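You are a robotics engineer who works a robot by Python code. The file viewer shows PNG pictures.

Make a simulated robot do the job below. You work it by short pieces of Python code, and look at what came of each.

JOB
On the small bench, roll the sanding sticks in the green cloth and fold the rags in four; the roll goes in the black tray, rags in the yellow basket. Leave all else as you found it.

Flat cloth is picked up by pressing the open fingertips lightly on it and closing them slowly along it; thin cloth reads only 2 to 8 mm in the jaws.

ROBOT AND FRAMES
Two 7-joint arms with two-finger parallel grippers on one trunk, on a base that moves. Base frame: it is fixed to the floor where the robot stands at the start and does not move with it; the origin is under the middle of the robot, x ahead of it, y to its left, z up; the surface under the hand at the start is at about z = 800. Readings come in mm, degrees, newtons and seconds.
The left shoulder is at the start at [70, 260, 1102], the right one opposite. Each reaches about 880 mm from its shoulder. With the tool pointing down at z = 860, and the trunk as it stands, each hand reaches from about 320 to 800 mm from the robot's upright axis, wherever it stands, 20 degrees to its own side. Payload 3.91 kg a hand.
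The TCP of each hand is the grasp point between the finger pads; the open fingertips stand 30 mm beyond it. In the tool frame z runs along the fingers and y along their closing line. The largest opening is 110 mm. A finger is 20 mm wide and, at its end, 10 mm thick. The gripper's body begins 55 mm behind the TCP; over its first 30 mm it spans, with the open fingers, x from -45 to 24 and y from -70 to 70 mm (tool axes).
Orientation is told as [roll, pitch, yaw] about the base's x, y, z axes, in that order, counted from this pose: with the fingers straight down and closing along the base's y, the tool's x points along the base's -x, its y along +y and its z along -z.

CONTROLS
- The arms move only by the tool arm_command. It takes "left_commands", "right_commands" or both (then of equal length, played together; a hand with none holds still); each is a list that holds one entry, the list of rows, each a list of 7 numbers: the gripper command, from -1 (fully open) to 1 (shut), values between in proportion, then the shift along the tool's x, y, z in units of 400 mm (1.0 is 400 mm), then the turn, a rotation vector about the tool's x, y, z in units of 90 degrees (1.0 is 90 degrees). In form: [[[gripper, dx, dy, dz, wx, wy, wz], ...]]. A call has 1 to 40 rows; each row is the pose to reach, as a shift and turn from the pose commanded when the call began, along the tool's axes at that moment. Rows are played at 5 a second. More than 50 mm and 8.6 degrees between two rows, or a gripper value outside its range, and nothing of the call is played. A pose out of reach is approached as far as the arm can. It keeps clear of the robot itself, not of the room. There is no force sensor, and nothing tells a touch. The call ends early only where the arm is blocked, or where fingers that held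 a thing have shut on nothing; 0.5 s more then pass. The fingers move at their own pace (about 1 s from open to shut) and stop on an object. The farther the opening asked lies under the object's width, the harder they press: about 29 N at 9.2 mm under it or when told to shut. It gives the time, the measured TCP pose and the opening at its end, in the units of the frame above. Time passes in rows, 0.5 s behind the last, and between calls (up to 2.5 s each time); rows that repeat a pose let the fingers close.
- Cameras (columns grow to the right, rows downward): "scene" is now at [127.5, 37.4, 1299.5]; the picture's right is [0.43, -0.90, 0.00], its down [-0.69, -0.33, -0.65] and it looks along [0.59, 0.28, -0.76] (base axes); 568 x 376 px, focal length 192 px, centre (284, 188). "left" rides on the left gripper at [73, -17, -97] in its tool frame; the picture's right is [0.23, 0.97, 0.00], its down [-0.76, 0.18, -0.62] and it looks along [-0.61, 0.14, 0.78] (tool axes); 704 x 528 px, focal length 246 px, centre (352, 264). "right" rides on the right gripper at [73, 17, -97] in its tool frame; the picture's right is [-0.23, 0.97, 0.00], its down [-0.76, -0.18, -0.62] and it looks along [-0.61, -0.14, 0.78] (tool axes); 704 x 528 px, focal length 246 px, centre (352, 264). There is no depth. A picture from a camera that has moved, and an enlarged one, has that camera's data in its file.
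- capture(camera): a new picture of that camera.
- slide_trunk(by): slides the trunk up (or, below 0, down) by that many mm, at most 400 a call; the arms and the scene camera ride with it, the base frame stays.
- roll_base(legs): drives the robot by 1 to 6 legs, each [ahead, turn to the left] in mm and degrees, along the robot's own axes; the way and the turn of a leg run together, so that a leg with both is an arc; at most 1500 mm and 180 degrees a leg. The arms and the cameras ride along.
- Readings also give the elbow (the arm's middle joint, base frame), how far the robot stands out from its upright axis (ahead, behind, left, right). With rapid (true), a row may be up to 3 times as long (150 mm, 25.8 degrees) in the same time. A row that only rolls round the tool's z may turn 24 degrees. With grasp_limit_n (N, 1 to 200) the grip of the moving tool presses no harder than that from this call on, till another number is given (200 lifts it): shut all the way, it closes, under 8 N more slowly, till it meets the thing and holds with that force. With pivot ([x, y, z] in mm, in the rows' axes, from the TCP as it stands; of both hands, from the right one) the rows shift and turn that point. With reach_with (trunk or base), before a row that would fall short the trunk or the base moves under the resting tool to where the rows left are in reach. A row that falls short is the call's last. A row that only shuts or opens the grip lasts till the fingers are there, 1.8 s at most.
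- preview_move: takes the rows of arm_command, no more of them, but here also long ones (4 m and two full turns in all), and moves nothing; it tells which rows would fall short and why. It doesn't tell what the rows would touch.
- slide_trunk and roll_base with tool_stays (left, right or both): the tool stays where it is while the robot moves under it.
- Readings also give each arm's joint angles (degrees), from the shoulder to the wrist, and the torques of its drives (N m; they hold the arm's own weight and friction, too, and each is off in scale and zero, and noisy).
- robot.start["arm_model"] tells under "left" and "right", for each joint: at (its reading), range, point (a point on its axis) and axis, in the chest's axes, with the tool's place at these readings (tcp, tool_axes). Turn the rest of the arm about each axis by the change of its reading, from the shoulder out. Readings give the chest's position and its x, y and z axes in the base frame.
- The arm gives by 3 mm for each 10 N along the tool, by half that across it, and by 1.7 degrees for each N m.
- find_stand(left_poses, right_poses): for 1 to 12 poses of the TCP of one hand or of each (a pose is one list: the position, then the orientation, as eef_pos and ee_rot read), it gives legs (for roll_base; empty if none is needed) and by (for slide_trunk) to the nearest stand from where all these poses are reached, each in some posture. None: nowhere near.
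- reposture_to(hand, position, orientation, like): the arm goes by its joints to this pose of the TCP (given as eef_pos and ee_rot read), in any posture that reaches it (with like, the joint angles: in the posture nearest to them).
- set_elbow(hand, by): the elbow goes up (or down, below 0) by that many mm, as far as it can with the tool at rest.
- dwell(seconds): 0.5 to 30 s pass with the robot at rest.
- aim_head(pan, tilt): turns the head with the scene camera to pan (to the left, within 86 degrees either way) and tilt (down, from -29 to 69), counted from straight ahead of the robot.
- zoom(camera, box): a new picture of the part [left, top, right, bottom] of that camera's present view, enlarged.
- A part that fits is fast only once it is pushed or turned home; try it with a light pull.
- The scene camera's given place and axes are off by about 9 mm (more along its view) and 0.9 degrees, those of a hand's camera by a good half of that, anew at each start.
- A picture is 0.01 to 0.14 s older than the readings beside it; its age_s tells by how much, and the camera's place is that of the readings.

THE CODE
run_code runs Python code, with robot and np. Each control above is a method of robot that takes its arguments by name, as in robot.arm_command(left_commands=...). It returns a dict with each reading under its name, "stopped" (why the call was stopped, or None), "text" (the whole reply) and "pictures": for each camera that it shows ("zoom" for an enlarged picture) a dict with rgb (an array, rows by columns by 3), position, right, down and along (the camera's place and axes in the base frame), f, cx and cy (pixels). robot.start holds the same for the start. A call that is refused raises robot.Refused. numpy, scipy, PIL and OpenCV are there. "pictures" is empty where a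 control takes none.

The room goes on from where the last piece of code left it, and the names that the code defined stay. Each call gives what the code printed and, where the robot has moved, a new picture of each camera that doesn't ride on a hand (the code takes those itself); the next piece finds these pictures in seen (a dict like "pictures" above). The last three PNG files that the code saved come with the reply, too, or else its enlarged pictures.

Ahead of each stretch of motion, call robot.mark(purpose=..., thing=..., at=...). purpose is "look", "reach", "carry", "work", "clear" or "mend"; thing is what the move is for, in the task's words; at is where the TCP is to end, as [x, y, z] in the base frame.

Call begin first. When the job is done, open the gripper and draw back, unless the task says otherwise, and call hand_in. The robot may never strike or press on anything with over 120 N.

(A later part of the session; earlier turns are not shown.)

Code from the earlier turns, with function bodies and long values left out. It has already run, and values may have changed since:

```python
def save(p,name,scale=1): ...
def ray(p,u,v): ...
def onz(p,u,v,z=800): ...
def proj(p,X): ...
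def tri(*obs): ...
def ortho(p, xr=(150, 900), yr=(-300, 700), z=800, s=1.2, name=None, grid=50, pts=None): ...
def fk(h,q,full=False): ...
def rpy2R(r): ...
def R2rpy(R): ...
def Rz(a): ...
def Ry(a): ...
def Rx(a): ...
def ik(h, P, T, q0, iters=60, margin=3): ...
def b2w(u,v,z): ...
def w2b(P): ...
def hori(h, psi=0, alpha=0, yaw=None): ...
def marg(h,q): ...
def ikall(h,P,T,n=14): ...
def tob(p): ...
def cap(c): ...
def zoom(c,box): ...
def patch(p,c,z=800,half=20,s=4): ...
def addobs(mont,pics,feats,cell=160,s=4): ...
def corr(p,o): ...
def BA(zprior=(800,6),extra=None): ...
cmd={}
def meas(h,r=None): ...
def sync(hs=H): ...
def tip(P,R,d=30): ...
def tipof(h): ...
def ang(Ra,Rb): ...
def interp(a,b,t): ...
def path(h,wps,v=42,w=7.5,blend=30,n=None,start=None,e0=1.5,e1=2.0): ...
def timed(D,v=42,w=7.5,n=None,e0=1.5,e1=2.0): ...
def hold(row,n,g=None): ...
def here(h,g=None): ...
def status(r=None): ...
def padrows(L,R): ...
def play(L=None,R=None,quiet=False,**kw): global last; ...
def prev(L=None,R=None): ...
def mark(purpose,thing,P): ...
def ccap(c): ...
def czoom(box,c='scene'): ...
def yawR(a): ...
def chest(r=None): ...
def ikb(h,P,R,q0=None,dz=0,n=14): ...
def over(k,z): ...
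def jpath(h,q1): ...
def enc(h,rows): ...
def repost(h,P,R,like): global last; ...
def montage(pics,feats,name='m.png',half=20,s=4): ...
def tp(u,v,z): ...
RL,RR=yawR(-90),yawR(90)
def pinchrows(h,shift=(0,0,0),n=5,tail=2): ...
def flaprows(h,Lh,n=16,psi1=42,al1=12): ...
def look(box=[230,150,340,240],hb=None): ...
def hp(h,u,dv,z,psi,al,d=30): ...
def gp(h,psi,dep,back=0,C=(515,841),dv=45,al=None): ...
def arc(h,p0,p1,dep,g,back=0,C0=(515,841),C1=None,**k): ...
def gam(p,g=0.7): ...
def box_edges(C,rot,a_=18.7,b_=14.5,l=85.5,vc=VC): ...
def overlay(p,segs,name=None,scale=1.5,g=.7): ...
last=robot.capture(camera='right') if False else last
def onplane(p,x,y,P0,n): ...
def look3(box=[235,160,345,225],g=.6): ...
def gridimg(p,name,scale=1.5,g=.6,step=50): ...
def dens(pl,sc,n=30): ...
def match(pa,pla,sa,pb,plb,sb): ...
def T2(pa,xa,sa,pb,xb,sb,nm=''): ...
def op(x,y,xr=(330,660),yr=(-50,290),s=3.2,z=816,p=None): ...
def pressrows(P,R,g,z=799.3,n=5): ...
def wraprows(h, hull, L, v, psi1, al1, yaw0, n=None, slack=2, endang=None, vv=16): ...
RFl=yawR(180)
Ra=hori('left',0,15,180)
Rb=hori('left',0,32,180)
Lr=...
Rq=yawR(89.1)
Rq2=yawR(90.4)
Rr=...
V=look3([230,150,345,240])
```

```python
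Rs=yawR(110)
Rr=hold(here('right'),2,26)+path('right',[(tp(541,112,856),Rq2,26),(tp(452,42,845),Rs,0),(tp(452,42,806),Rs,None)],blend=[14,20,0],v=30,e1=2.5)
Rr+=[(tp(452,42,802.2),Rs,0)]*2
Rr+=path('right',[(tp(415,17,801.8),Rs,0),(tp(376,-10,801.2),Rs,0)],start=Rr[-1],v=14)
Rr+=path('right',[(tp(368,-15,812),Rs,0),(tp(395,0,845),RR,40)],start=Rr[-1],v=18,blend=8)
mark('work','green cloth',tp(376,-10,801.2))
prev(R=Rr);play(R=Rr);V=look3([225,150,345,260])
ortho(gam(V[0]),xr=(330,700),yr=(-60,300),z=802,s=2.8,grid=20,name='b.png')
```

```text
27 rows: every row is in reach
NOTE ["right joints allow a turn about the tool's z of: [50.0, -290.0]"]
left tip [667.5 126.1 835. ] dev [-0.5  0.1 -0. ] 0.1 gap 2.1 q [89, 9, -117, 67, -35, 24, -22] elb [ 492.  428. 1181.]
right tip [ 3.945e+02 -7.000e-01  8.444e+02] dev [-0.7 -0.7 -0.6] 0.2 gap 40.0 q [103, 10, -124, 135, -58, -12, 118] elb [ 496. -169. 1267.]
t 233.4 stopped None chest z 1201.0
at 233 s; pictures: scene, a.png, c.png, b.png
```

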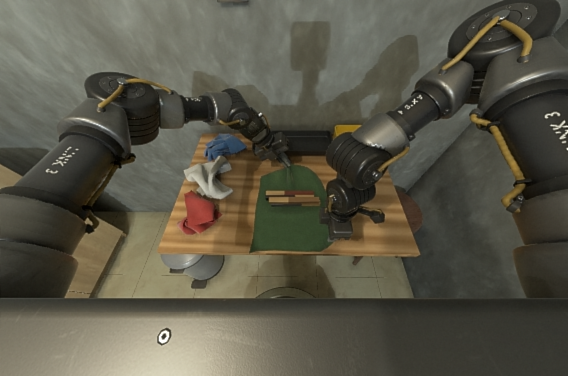

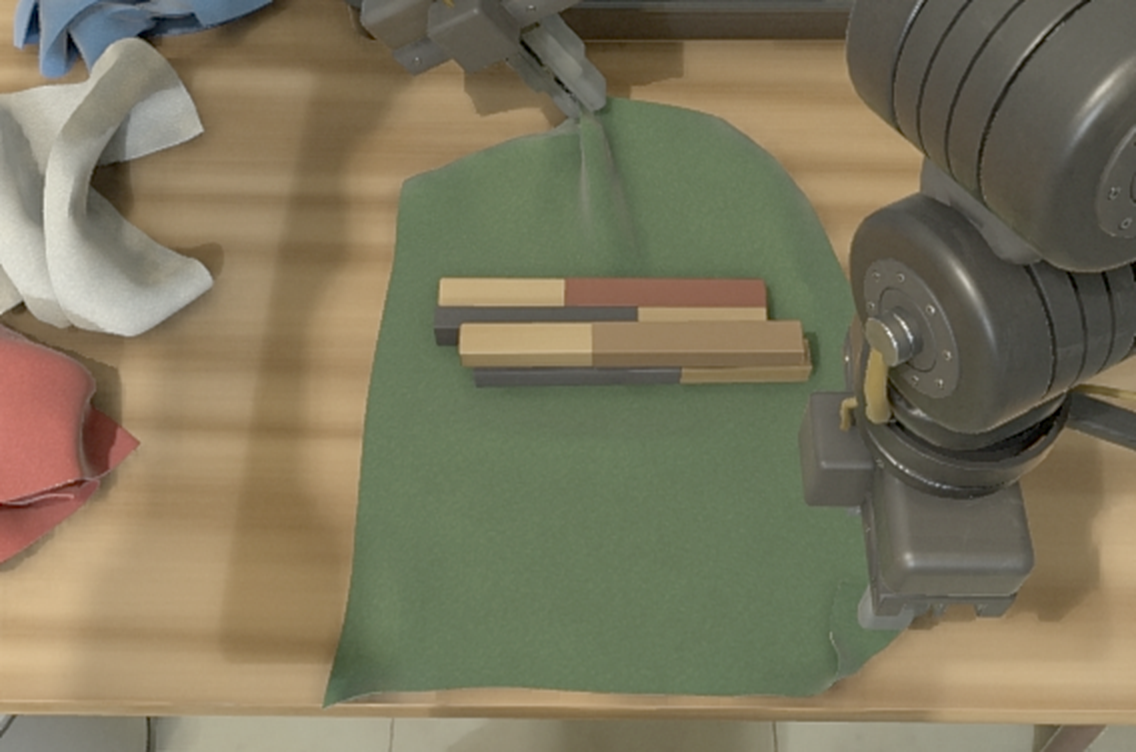

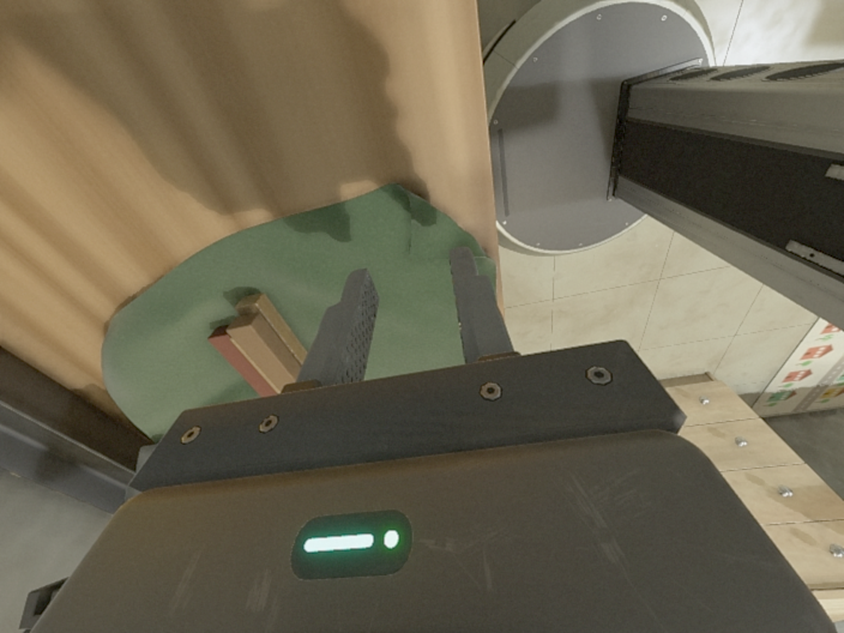

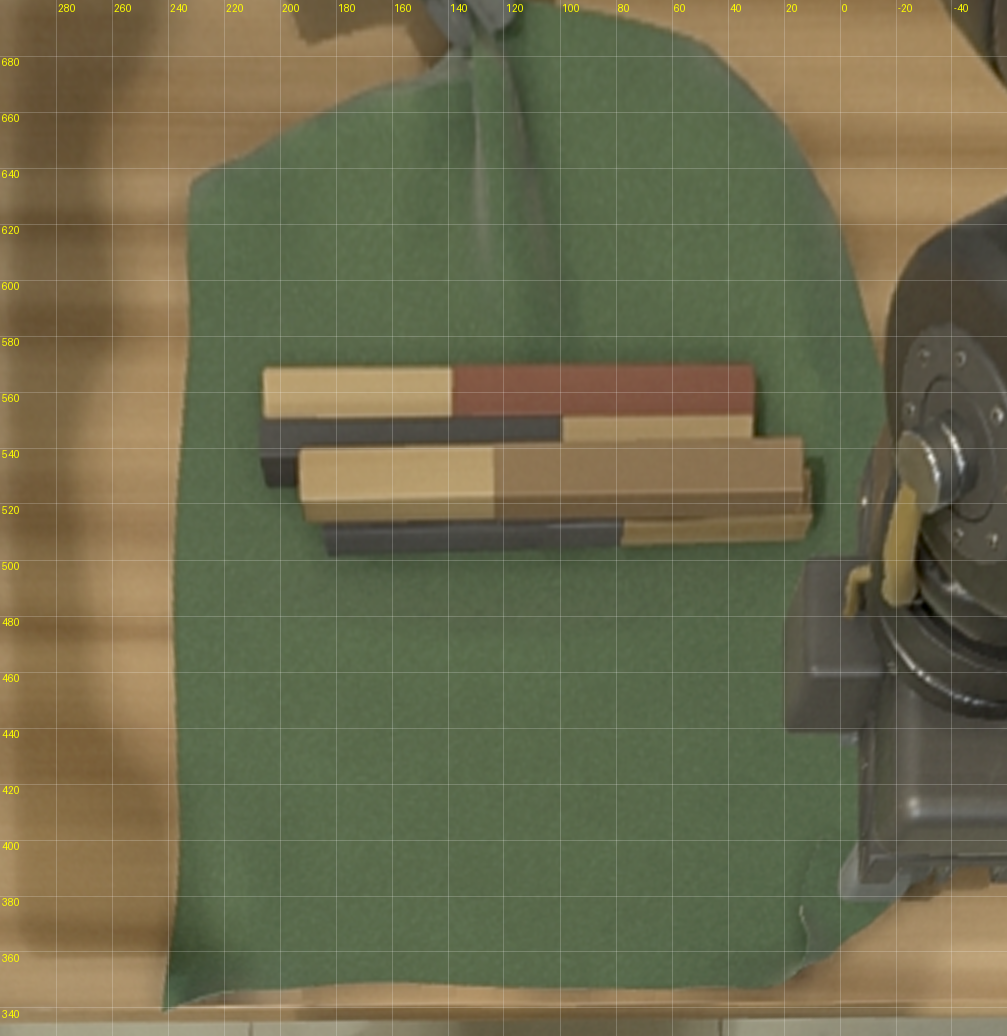

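```python
hull=[(561,801.5),(561,817),(525,832.5),(503,832.5),(502,801)]
cmd_=cmd['left']
Lr=wraprows('left',hull,108,112,-38,22,180,n=18,endang=42)
print([(x[0]+x[1][:,2]*30).round().tolist() for x in Lr[::2]+Lr[-1:]])
Rr=path('right',[(tp(380,-12,850),RR,40)],n=5)
prev(Lr,Rr)
```

```text
[[662.0, 126.0, 839.0], [648.0, 124.0, 865.0], [628.0, 123.0, 886.0], [602.0, 121.0, 901.0], [573.0, 120.0, 909.0], [545.0, 119.0, 907.0], [517.0, 117.0, 897.0], [494.0, 116.0, 879.0], [477.0, 114.0, 854.0], [476.0, 113.0, 826.0], [483.0, 112.0, 812.0], [483.0, 112.0, 812.0]]
21 rows: every row is in reach
at 233 s; pictures: scene
```

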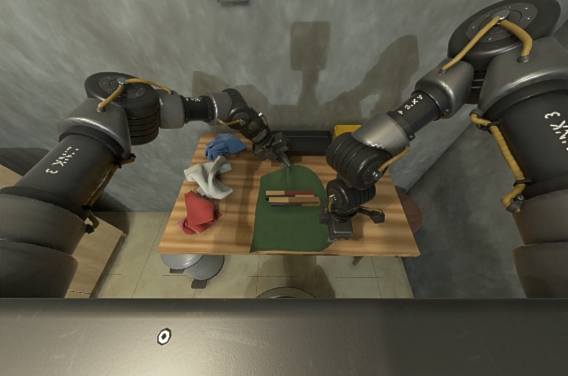

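```python
wp=[(640,124,868,0,27),(600,121,891,-5,24),(560,118,896,-13,22),(521,115,883,-23,22),(497,113,857,-32,22),(491,112,823,-38,22)]
Lr=path('left',[(tip([u,v,z],hori('left',ps,al,180)),hori('left',ps,al,180),None) for u,v,z,ps,al in wp],v=20,w=6,blend=20)
mark('work','green cloth',Lr[-1][0])
prev(Lr,Rr);play(Lr,Rr);V=look3([230,160,345,250])
```

```text
15 rows: every row is in reach
NOTE ["left joints allow a turn about the tool's z of: [200.0, -180.0]", "right joints allow a turn about the tool's z of: [50.0, -290.0]"]
left tip [489.9 112.1 823.6] dev [-1.2  0.2  0.4] 0.6 gap 2.1 q [90, -1, -127, 123, -50, -63, 15] elb [ 493.  362. 1181.]
right tip [379.5 -11.9 849.7] dev [-0.6  0.2 -0.3] 0.3 gap 40.0 q [104, 11, -125, 139, -58, -14, 120] elb [ 495. -170. 1274.]
t 236.9 stopped None chest z 1201.4
at 237 s; pictures: scene, a.png, b.png, c.png
```

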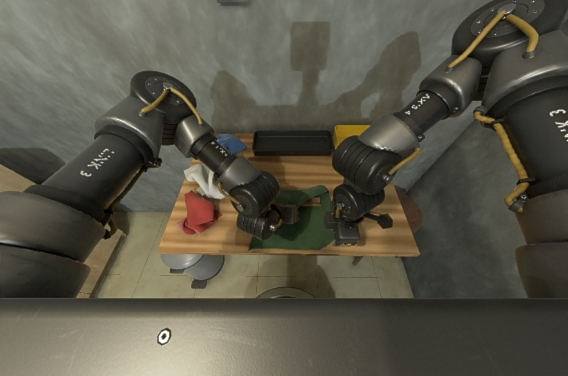

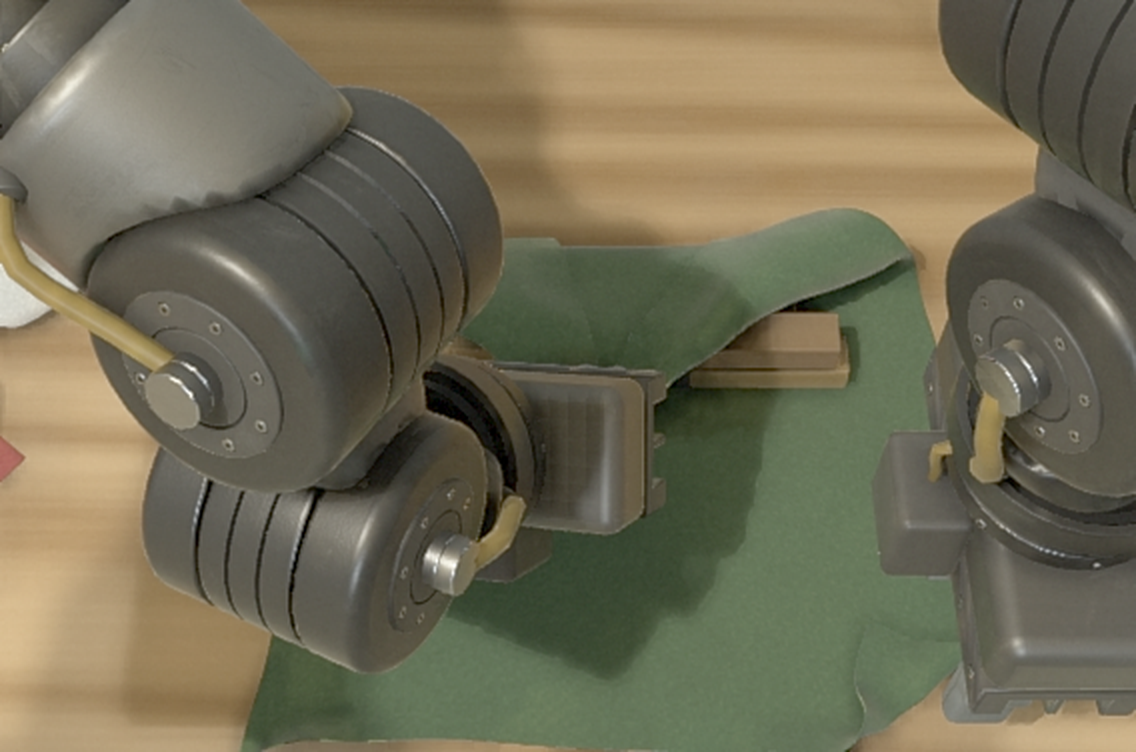

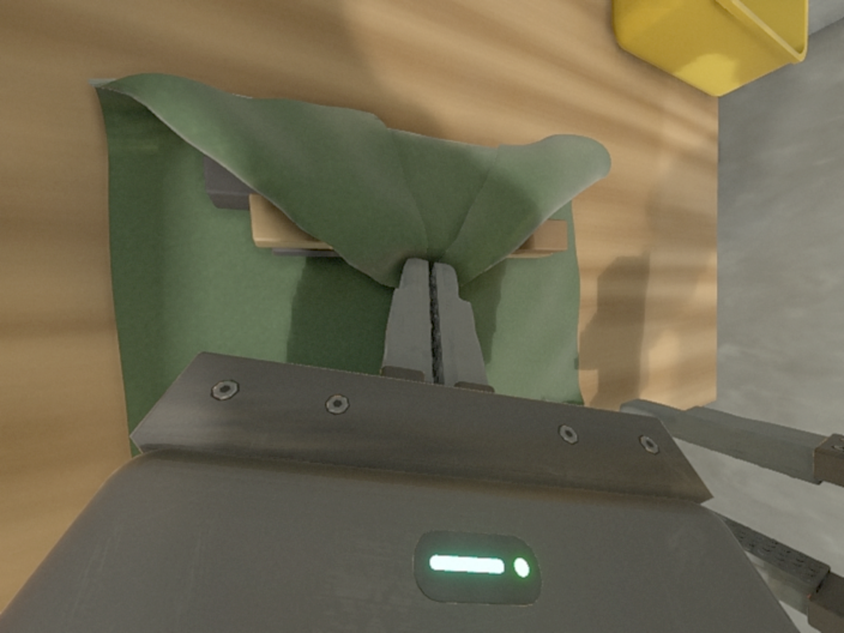

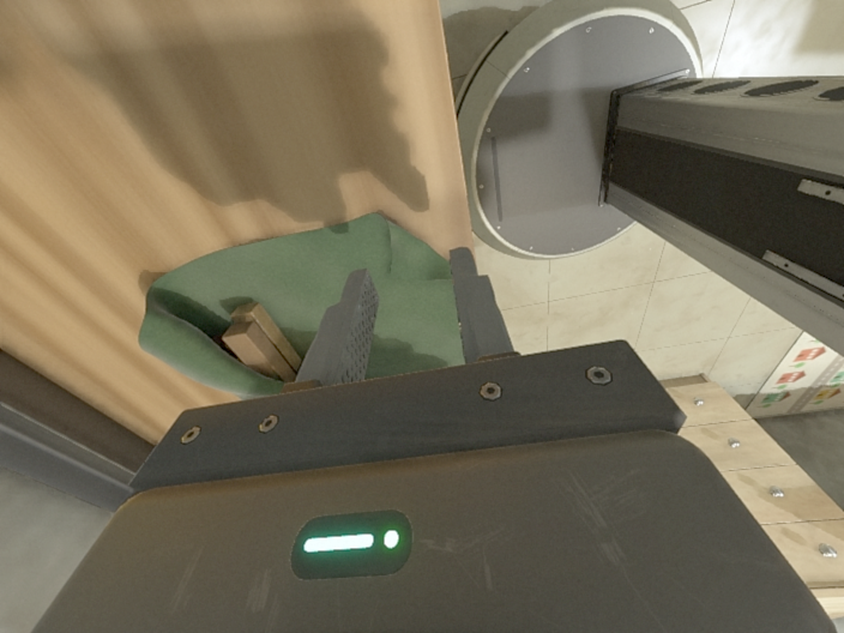

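```python
wp=[(497,113,857,-30,24),(525,118,886,-22,28),(556,122,897,-15,32)]
Lr=path('left',[(tip([u,v,z],hori('left',ps,al,180)),hori('left',ps,al,180),None) for u,v,z,ps,al in wp],v=24,w=6,blend=20)
Rq=hori('right',10,15,135)
Rr=path('right',[(tp(480,-40,885),RR,40),(tip([605,-25,880],Rq),Rq,40)],blend=40,v=36)
mark('mend','green cloth',Lr[-1][0])
prev(Lr,Rr);play(Lr,Rr);V=look3([235,150,345,225])
```

```text
11 rows: every row is in reach
NOTE ["left joints allow a turn about the tool's z of: [170.0, -190.0]", "right joints allow a turn about the tool's z of: [160.0, -210.0]"]
left tip [554.9 122.1 897.1] dev [-1.2  0.1  0. ] 0.2 gap 2.1 q [98, 19, -116, 112, -33, -14, -9] elb [ 478.  494. 1237.]
right tip [605.1 -25.8 879.6] dev [ 0.1 -0.9 -0.4] 0.2 gap 40.0 q [104, 22, -126, 86, -48, 29, 26] elb [ 479. -246. 1268.]
t 239.7 stopped None chest z 1201.6
at 240 s; pictures: scene, a.png, b.png, c.png
```

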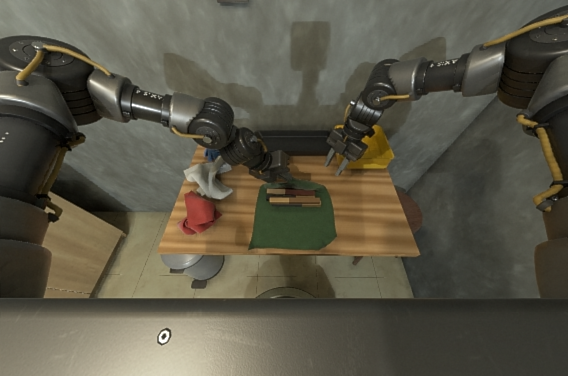

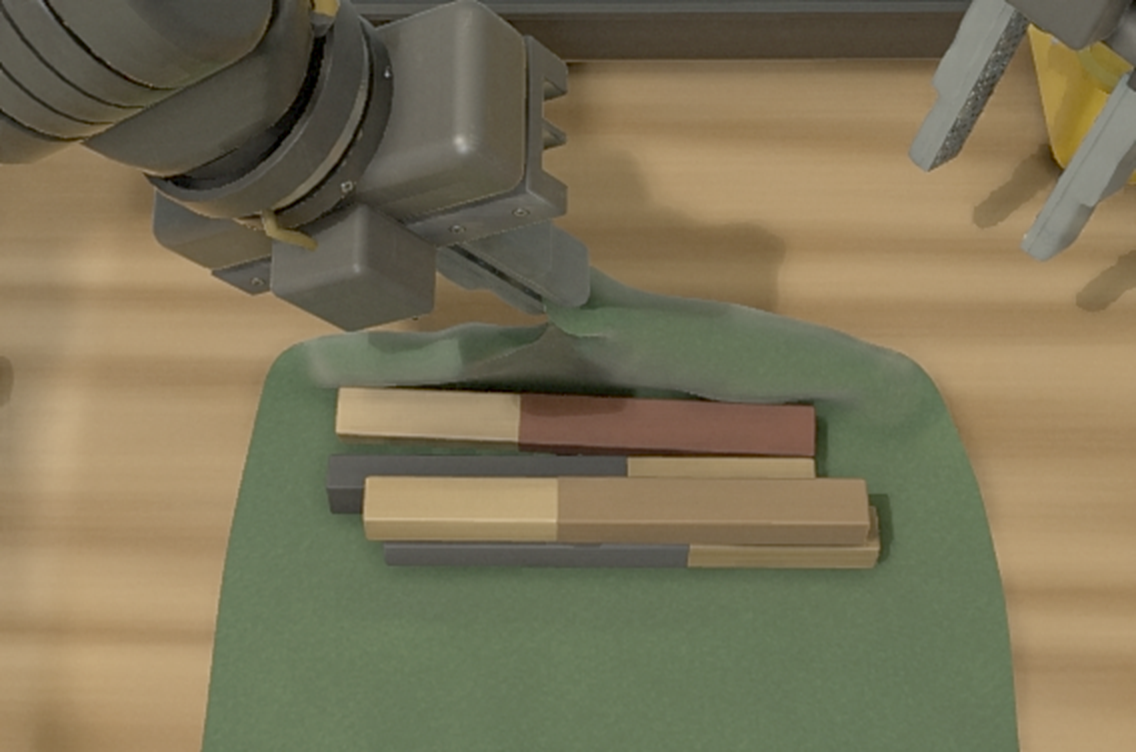

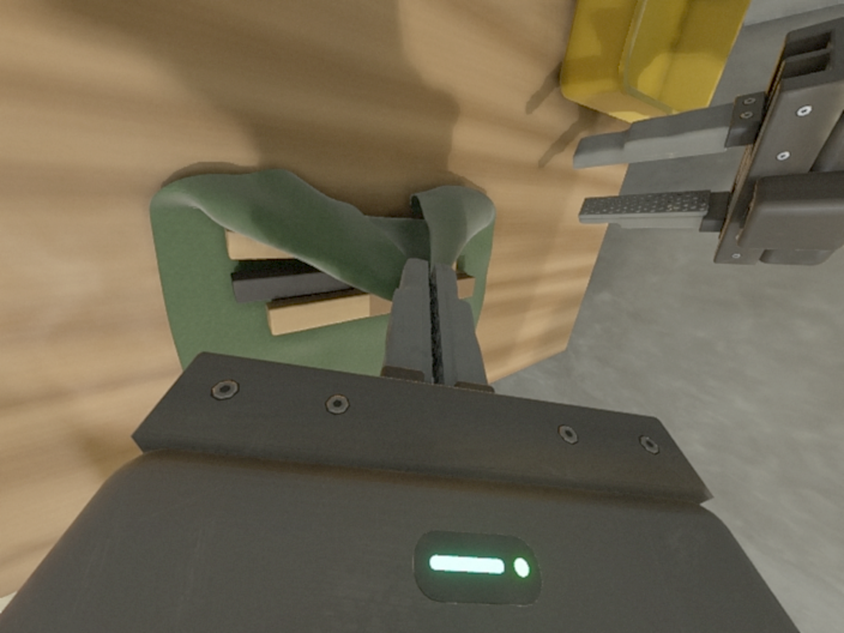

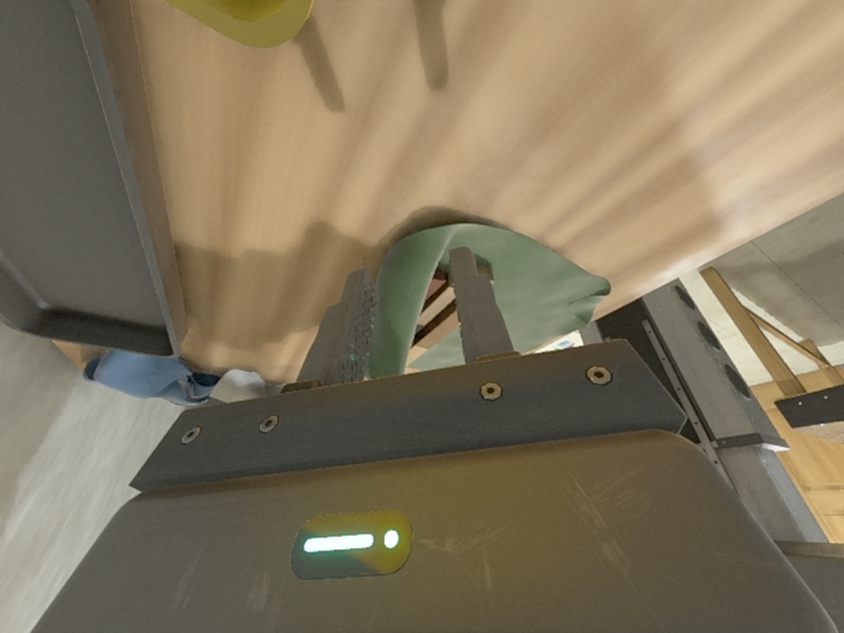

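```python
status()
V=look3([200,120,400,270])
```

```text
left tip [554.9 122.1 897.1] dev [-1.2  0.1  0. ] 0.2 gap 2.1 q [98, 19, -116, 112, -33, -14, -9] elb [ 478.  494. 1237.]
right tip [605.1 -25.8 879.6] dev [ 0.1 -0.9 -0.4] 0.2 gap 40.0 q [104, 22, -126, 86, -48, 29, 26] elb [ 479. -246. 1268.]
t 239.7 stopped None chest z 1201.6
at 240 s; pictures: a.png, b.png, c.png
```

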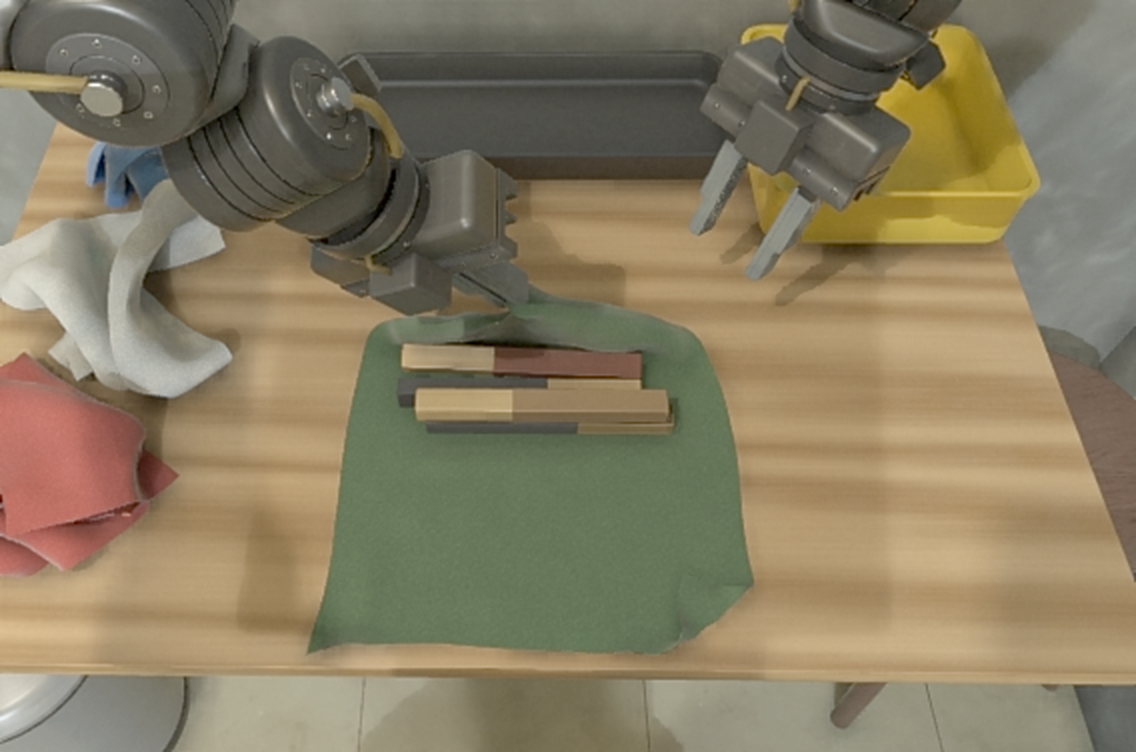

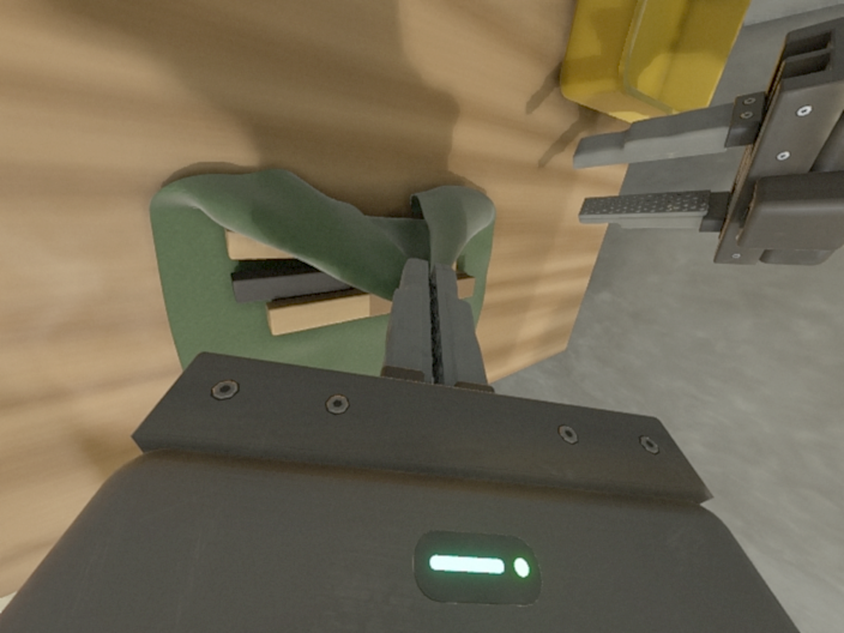

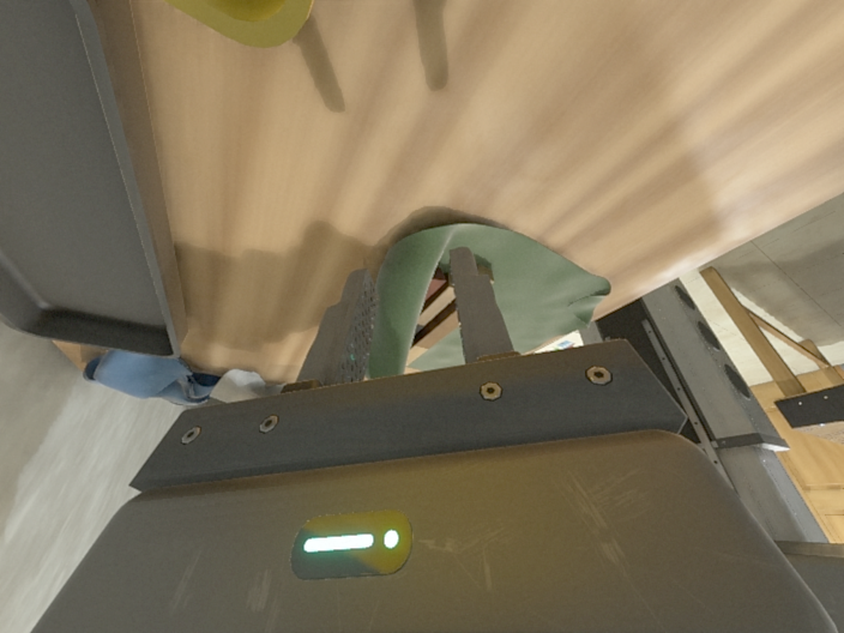

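```python
za=czoom([110,110,440,310],'left');save(gam(za,.55),'a.png',1.5)
zb=czoom([270,160,450,320],'right');save(gam(zb,.55),'b.png',1.3)
zc=czoom([255,182,335,228]);save(gam(zc,.55),'c.png',2)
print(za['rgb'].shape,zb['rgb'].shape,zc['rgb'].shape)
print(za['position'],zb['position'],zc['position'])
```

```text
(528, 704, 3) (528, 704, 3) (376, 568, 3)
[ 600.76181154  208.86938839 1014.1765343 ] [ 659.87972377 -126.63079446  981.94797885] [ 174.05673131  128.01134591 1392.87730295]
at 240 s; pictures: a.png, b.png, c.png
```

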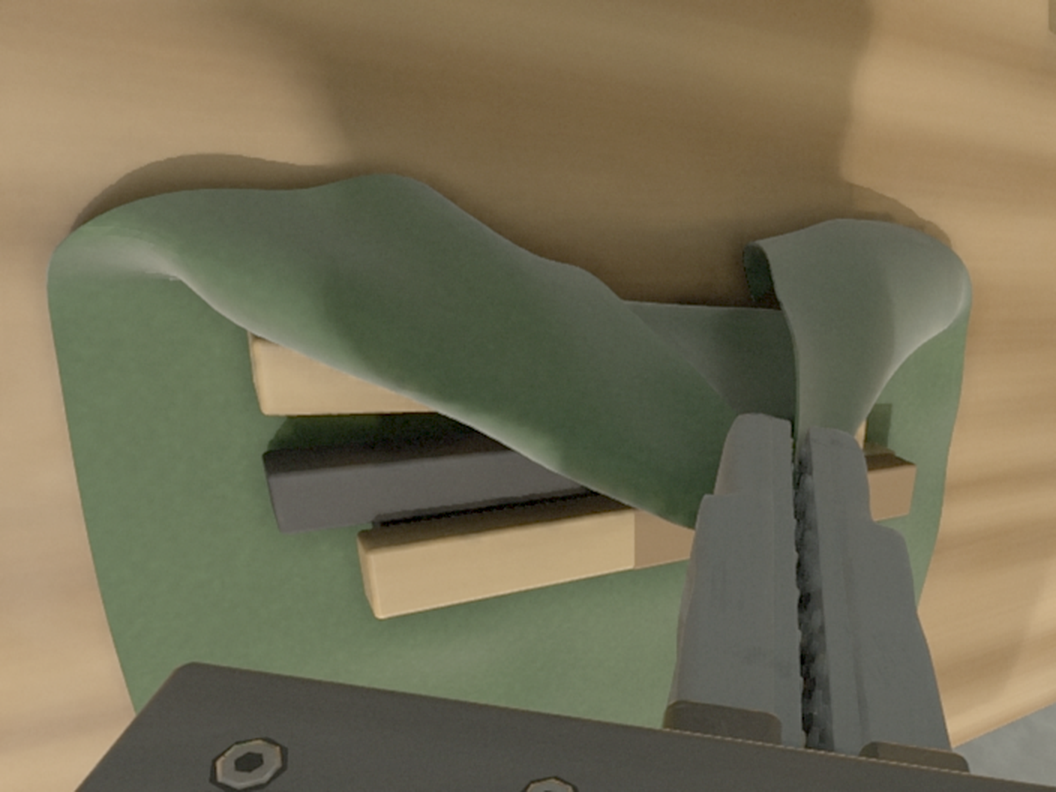

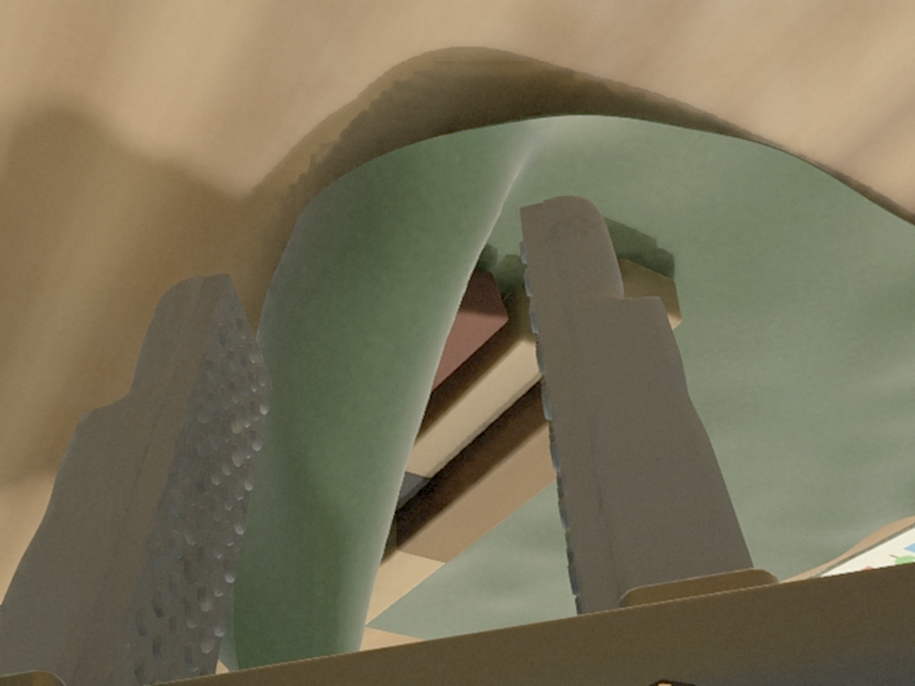

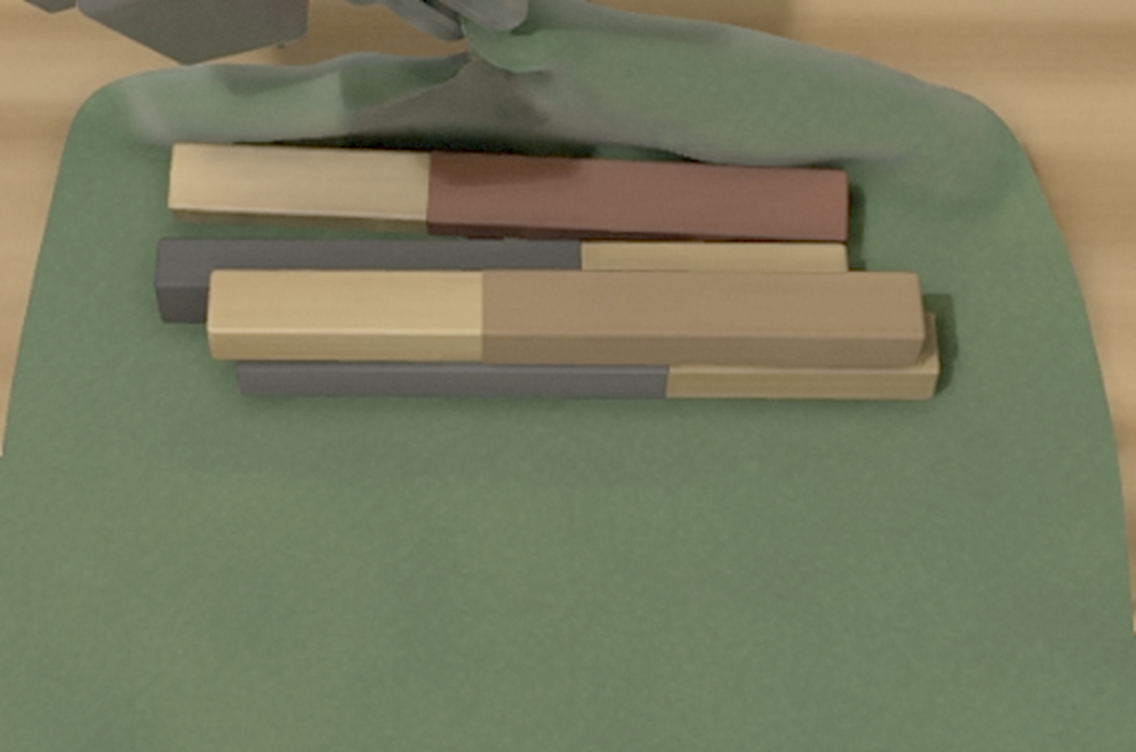

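```python
poly=[(912,222),(850,182),(780,148),(700,127),(620,116),(560,116),(480,127),(400,149),(350,172),(305,205),(280,250),(262,310),(258,340)]
match(za,[(966,330),(970,290),(960,260),(935,238),(900,225),(865,219),(835,221),(800,232),(757,240)],1.5,zb,poly,1.3)
for nm,q in [('curl',(757,241)),('faredge',(780,300)),('under',(748,290)),('Lwing top',(385,175)),('L edge',(560,262)),('L2',(620,298)),('Lside',(50,270)),('L3',(170,192))]:
    print(nm,[onz(za,q[0]/1.5,q[1]/1.5,z).round(0).tolist() for z in (802,820,840,860)])
```

```text
(np.float64(966.0), np.float64(330.0)) [561.  -20.5 808.9] 0.1 (570, 116)
(np.float64(970.0), np.float64(290.0)) [575.5 -13.9 813.3] 0.0 (493, 125)
(np.float64(960.0), np.float64(260.0)) [585.2  -5.  814.5] 0.2 (429, 141)
(np.float64(935.0), np.float64(238.0)) [591.5   6.6 812.7] 0.1 (373, 161)
(np.float64(900.0), np.float64(225.0)) [594.5  19.3 809. ] 0.1 (334, 184)
(np.float64(865.0), np.float64(219.0)) [595.3  30.5 804.5] 0.1 (310, 202)
(np.float64(835.0), np.float64(221.0)) [594.7  57.3 823.2] 0.0 (259, 333)
(np.float64(800.0), np.float64(232.0)) [589.6  44.2 789. ] 0.0 (310, 202)
(np.float64(757.0), np.float64(240.0)) [585.8  53.6 778.4] 0.1 (310, 202)
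curl [[587.0, 69.0, 802.0], [588.0, 81.0, 820.0], [589.0, 94.0, 840.0], [591.0, 107.0, 860.0]]
faredge [[570.0, 59.0, 802.0], [573.0, 72.0, 820.0], [576.0, 86.0, 840.0], [579.0, 100.0, 860.0]]
under [[573.0, 71.0, 802.0], [575.0, 83.0, 820.0], [578.0, 96.0, 840.0], [581.0, 109.0, 860.0]]
Lwing top [[597.0, 170.0, 802.0], [597.0, 173.0, 820.0], [597.0, 177.0, 840.0], [598.0, 180.0, 860.0]]
L edge [[579.0, 130.0, 802.0], [581.0, 137.0, 820.0], [583.0, 144.0, 840.0], [585.0, 151.0, 860.0]]
L2 [[571.0, 113.0, 802.0], [573.0, 121.0, 820.0], [576.0, 130.0, 840.0], [579.0, 139.0, 860.0]]
Lside [[575.0, 232.0, 802.0], [577.0, 230.0, 820.0], [580.0, 228.0, 840.0], [582.0, 225.0, 860.0]]
L3 [[590.0, 210.0, 802.0], [591.0, 210.0, 820.0], [592.0, 210.0, 840.0], [593.0, 210.0, 860.0]]
at 240 s; pictures: none, as the robot has not moved
```

```python
hull=[(564,801.5),(564,817),(525,832.5),(503,832.5),(502,801)]
rows=wraprows('left',hull,99,116,-40,25,180,endang=72,vv=18)
for r in rows: print((r[0]+r[1][:,2]*30).round(1))
prev(rows,None)
```

```text
[561.7 122.  900.4]
[577.1 121.8 898.4]
[594.5 121.7 893.6]
[610.6 121.5 885.1]
[624.3 121.4 873.2]
[635.1 121.2 858.8]
[642.5 121.1 842.3]
[646.1 120.9 824.7]
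[645.9 120.8 806.9]
[641.7 120.6 789.5]
[634.1 120.5 773.5]
[623.2 120.3 759.6]
[609.6 120.2 748.3]
[593.9 120.  740.2]
[576.9 119.9 735.6]
[559.3 119.7 734.7]
[541.9 119.6 737.6]
[525.4 119.4 744.1]
[510.7 119.3 754.1]
[498.5 119.1 767. ]
[489.3 119.  782.3]
[483.4 118.8 799.2]
[481.6 118.7 817.1]
[483.5 118.5 835.1]
[490.  118.4 850.9]
[501.9 118.2 864.5]
[518.6 118.1 871.5]
[536.6 117.9 870.2]
[552.2 117.8 861.2]
[562.  117.6 846.3]
[564.3 117.5 828.7]
[558.8 117.3 812. ]
[546.6 117.2 799.4]
[530.1 117.  793.3]
[512.6 116.9 795. ]
[497.5 116.8 804.1]
[487.8 116.6 819. ]
[486.8 116.5 835.8]
[498.7 116.3 848.5]
[515.3 116.1 843.6]
[519.5 116.  831.2]
[518.6 116.  826.9]
42 rows: every row is in reach
at 240 s; pictures: scene
```

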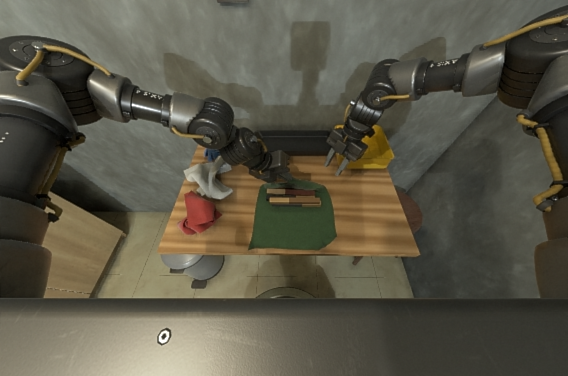

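```python
pts=[(536,121,891,-21,31),(518,120,882,-26,29),(502,119,867,-31,27),(490,118,848,-36,26),(487,117,829,-40,25)]
wps=[(tip(p[:3],hori('left',p[3],p[4],180)),hori('left',p[3],p[4],180),0) for p in pts]
rows=path('left',wps,v=16,w=6,blend=10)
prev(rows,None)
mark('work','green cloth',rows[-1][0])
play(rows,None)
V=look3([240,165,350,238])
```

```text
9 rows: every row is in reach
NOTE ["left joints allow a turn about the tool's z of: [190.0, -360.0]"]
left tip [486.5 117.4 829.1] dev [-0.4  0.5  0.1] 0.3 gap 2.1 q [87, 5, -126, 126, -39, -66, -2] elb [ 493.  406. 1164.]
right tip [604.9 -25.5 879.7] dev [-0.2 -0.7 -0.3] 0.3 gap 40.0 q [104, 22, -126, 86, -48, 29, 26] elb [ 479. -246. 1268.]
t 241.9 stopped None chest z 1201.6
at 242 s; pictures: scene, a.png, b.png, c.png
```

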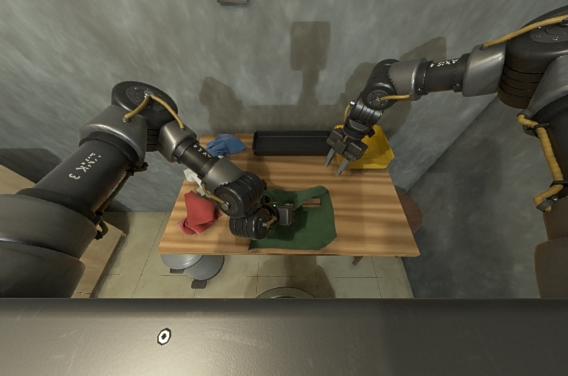

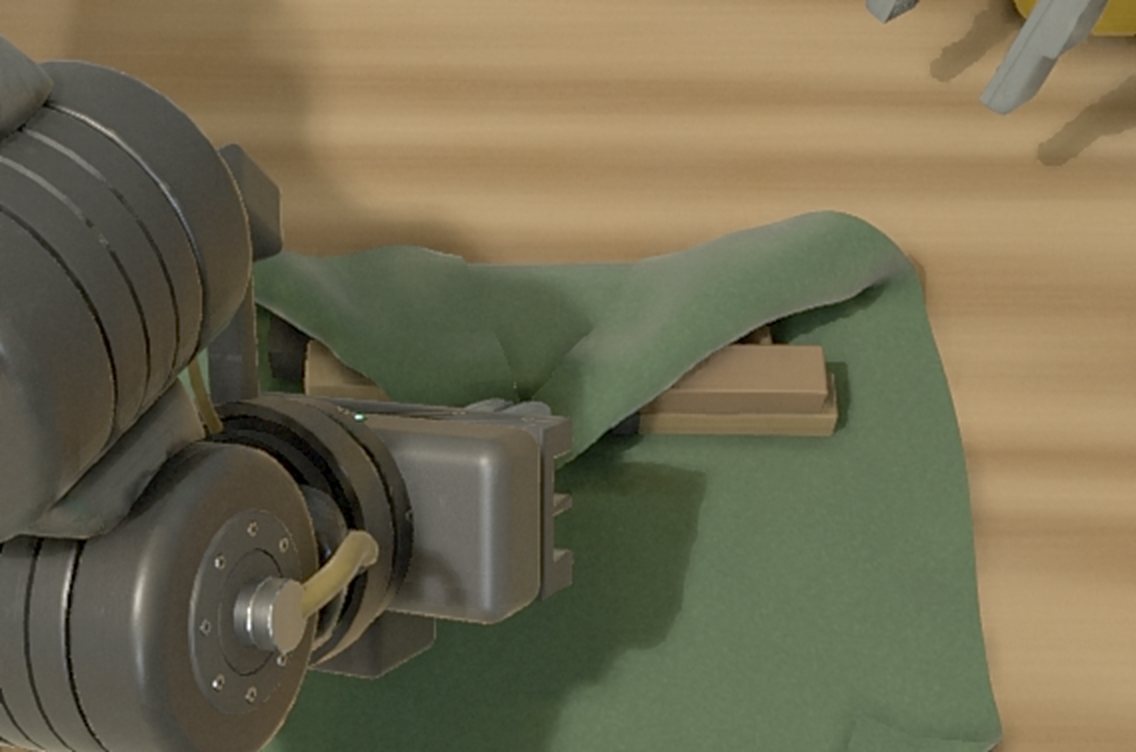

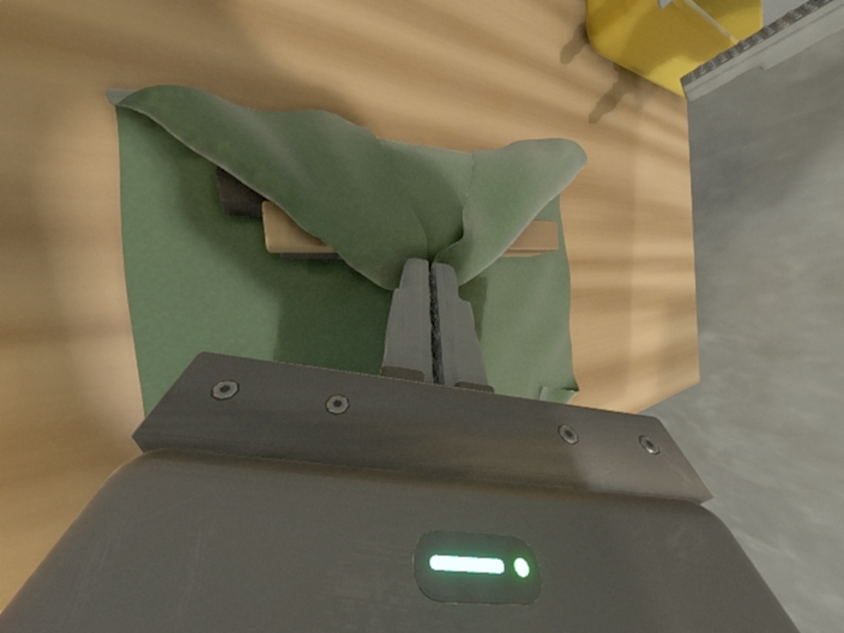

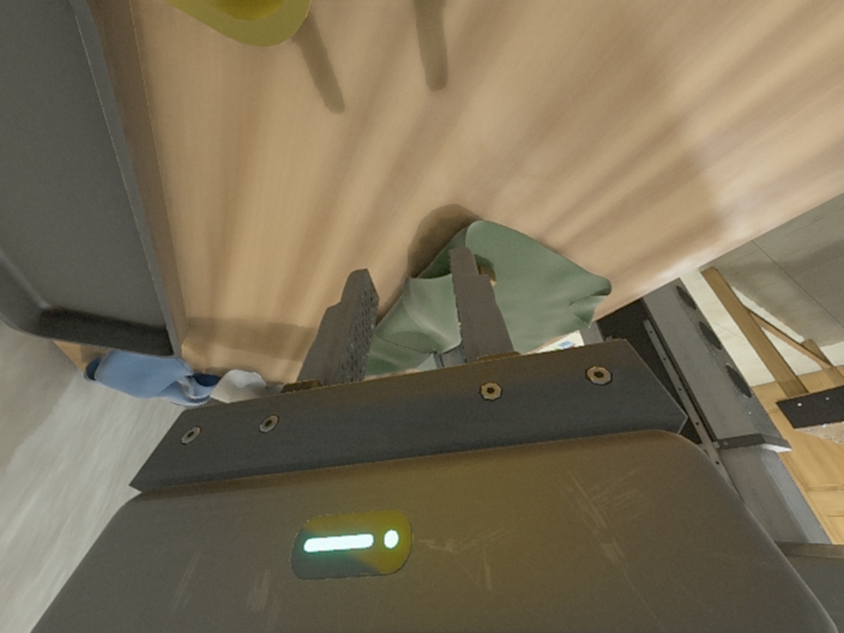

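```python
za=czoom([70,40,510,290],'left');save(gam(za,.55),'a.png',2)
zb=czoom([290,165,450,315],'right');save(gam(zb,.55),'b.png',1.5)
zc=czoom([262,178,336,222]);save(gam(zc,.55),'c.png',2)
print(za['position'],zb['position'],zc['position'])
```

```text
[473.40311015 191.6426683  962.20628606] [ 659.39987821 -126.42014161  982.14887917] [ 173.95894663  128.03292003 1392.87705804]
at 242 s; pictures: a.png, b.png, c.png
```

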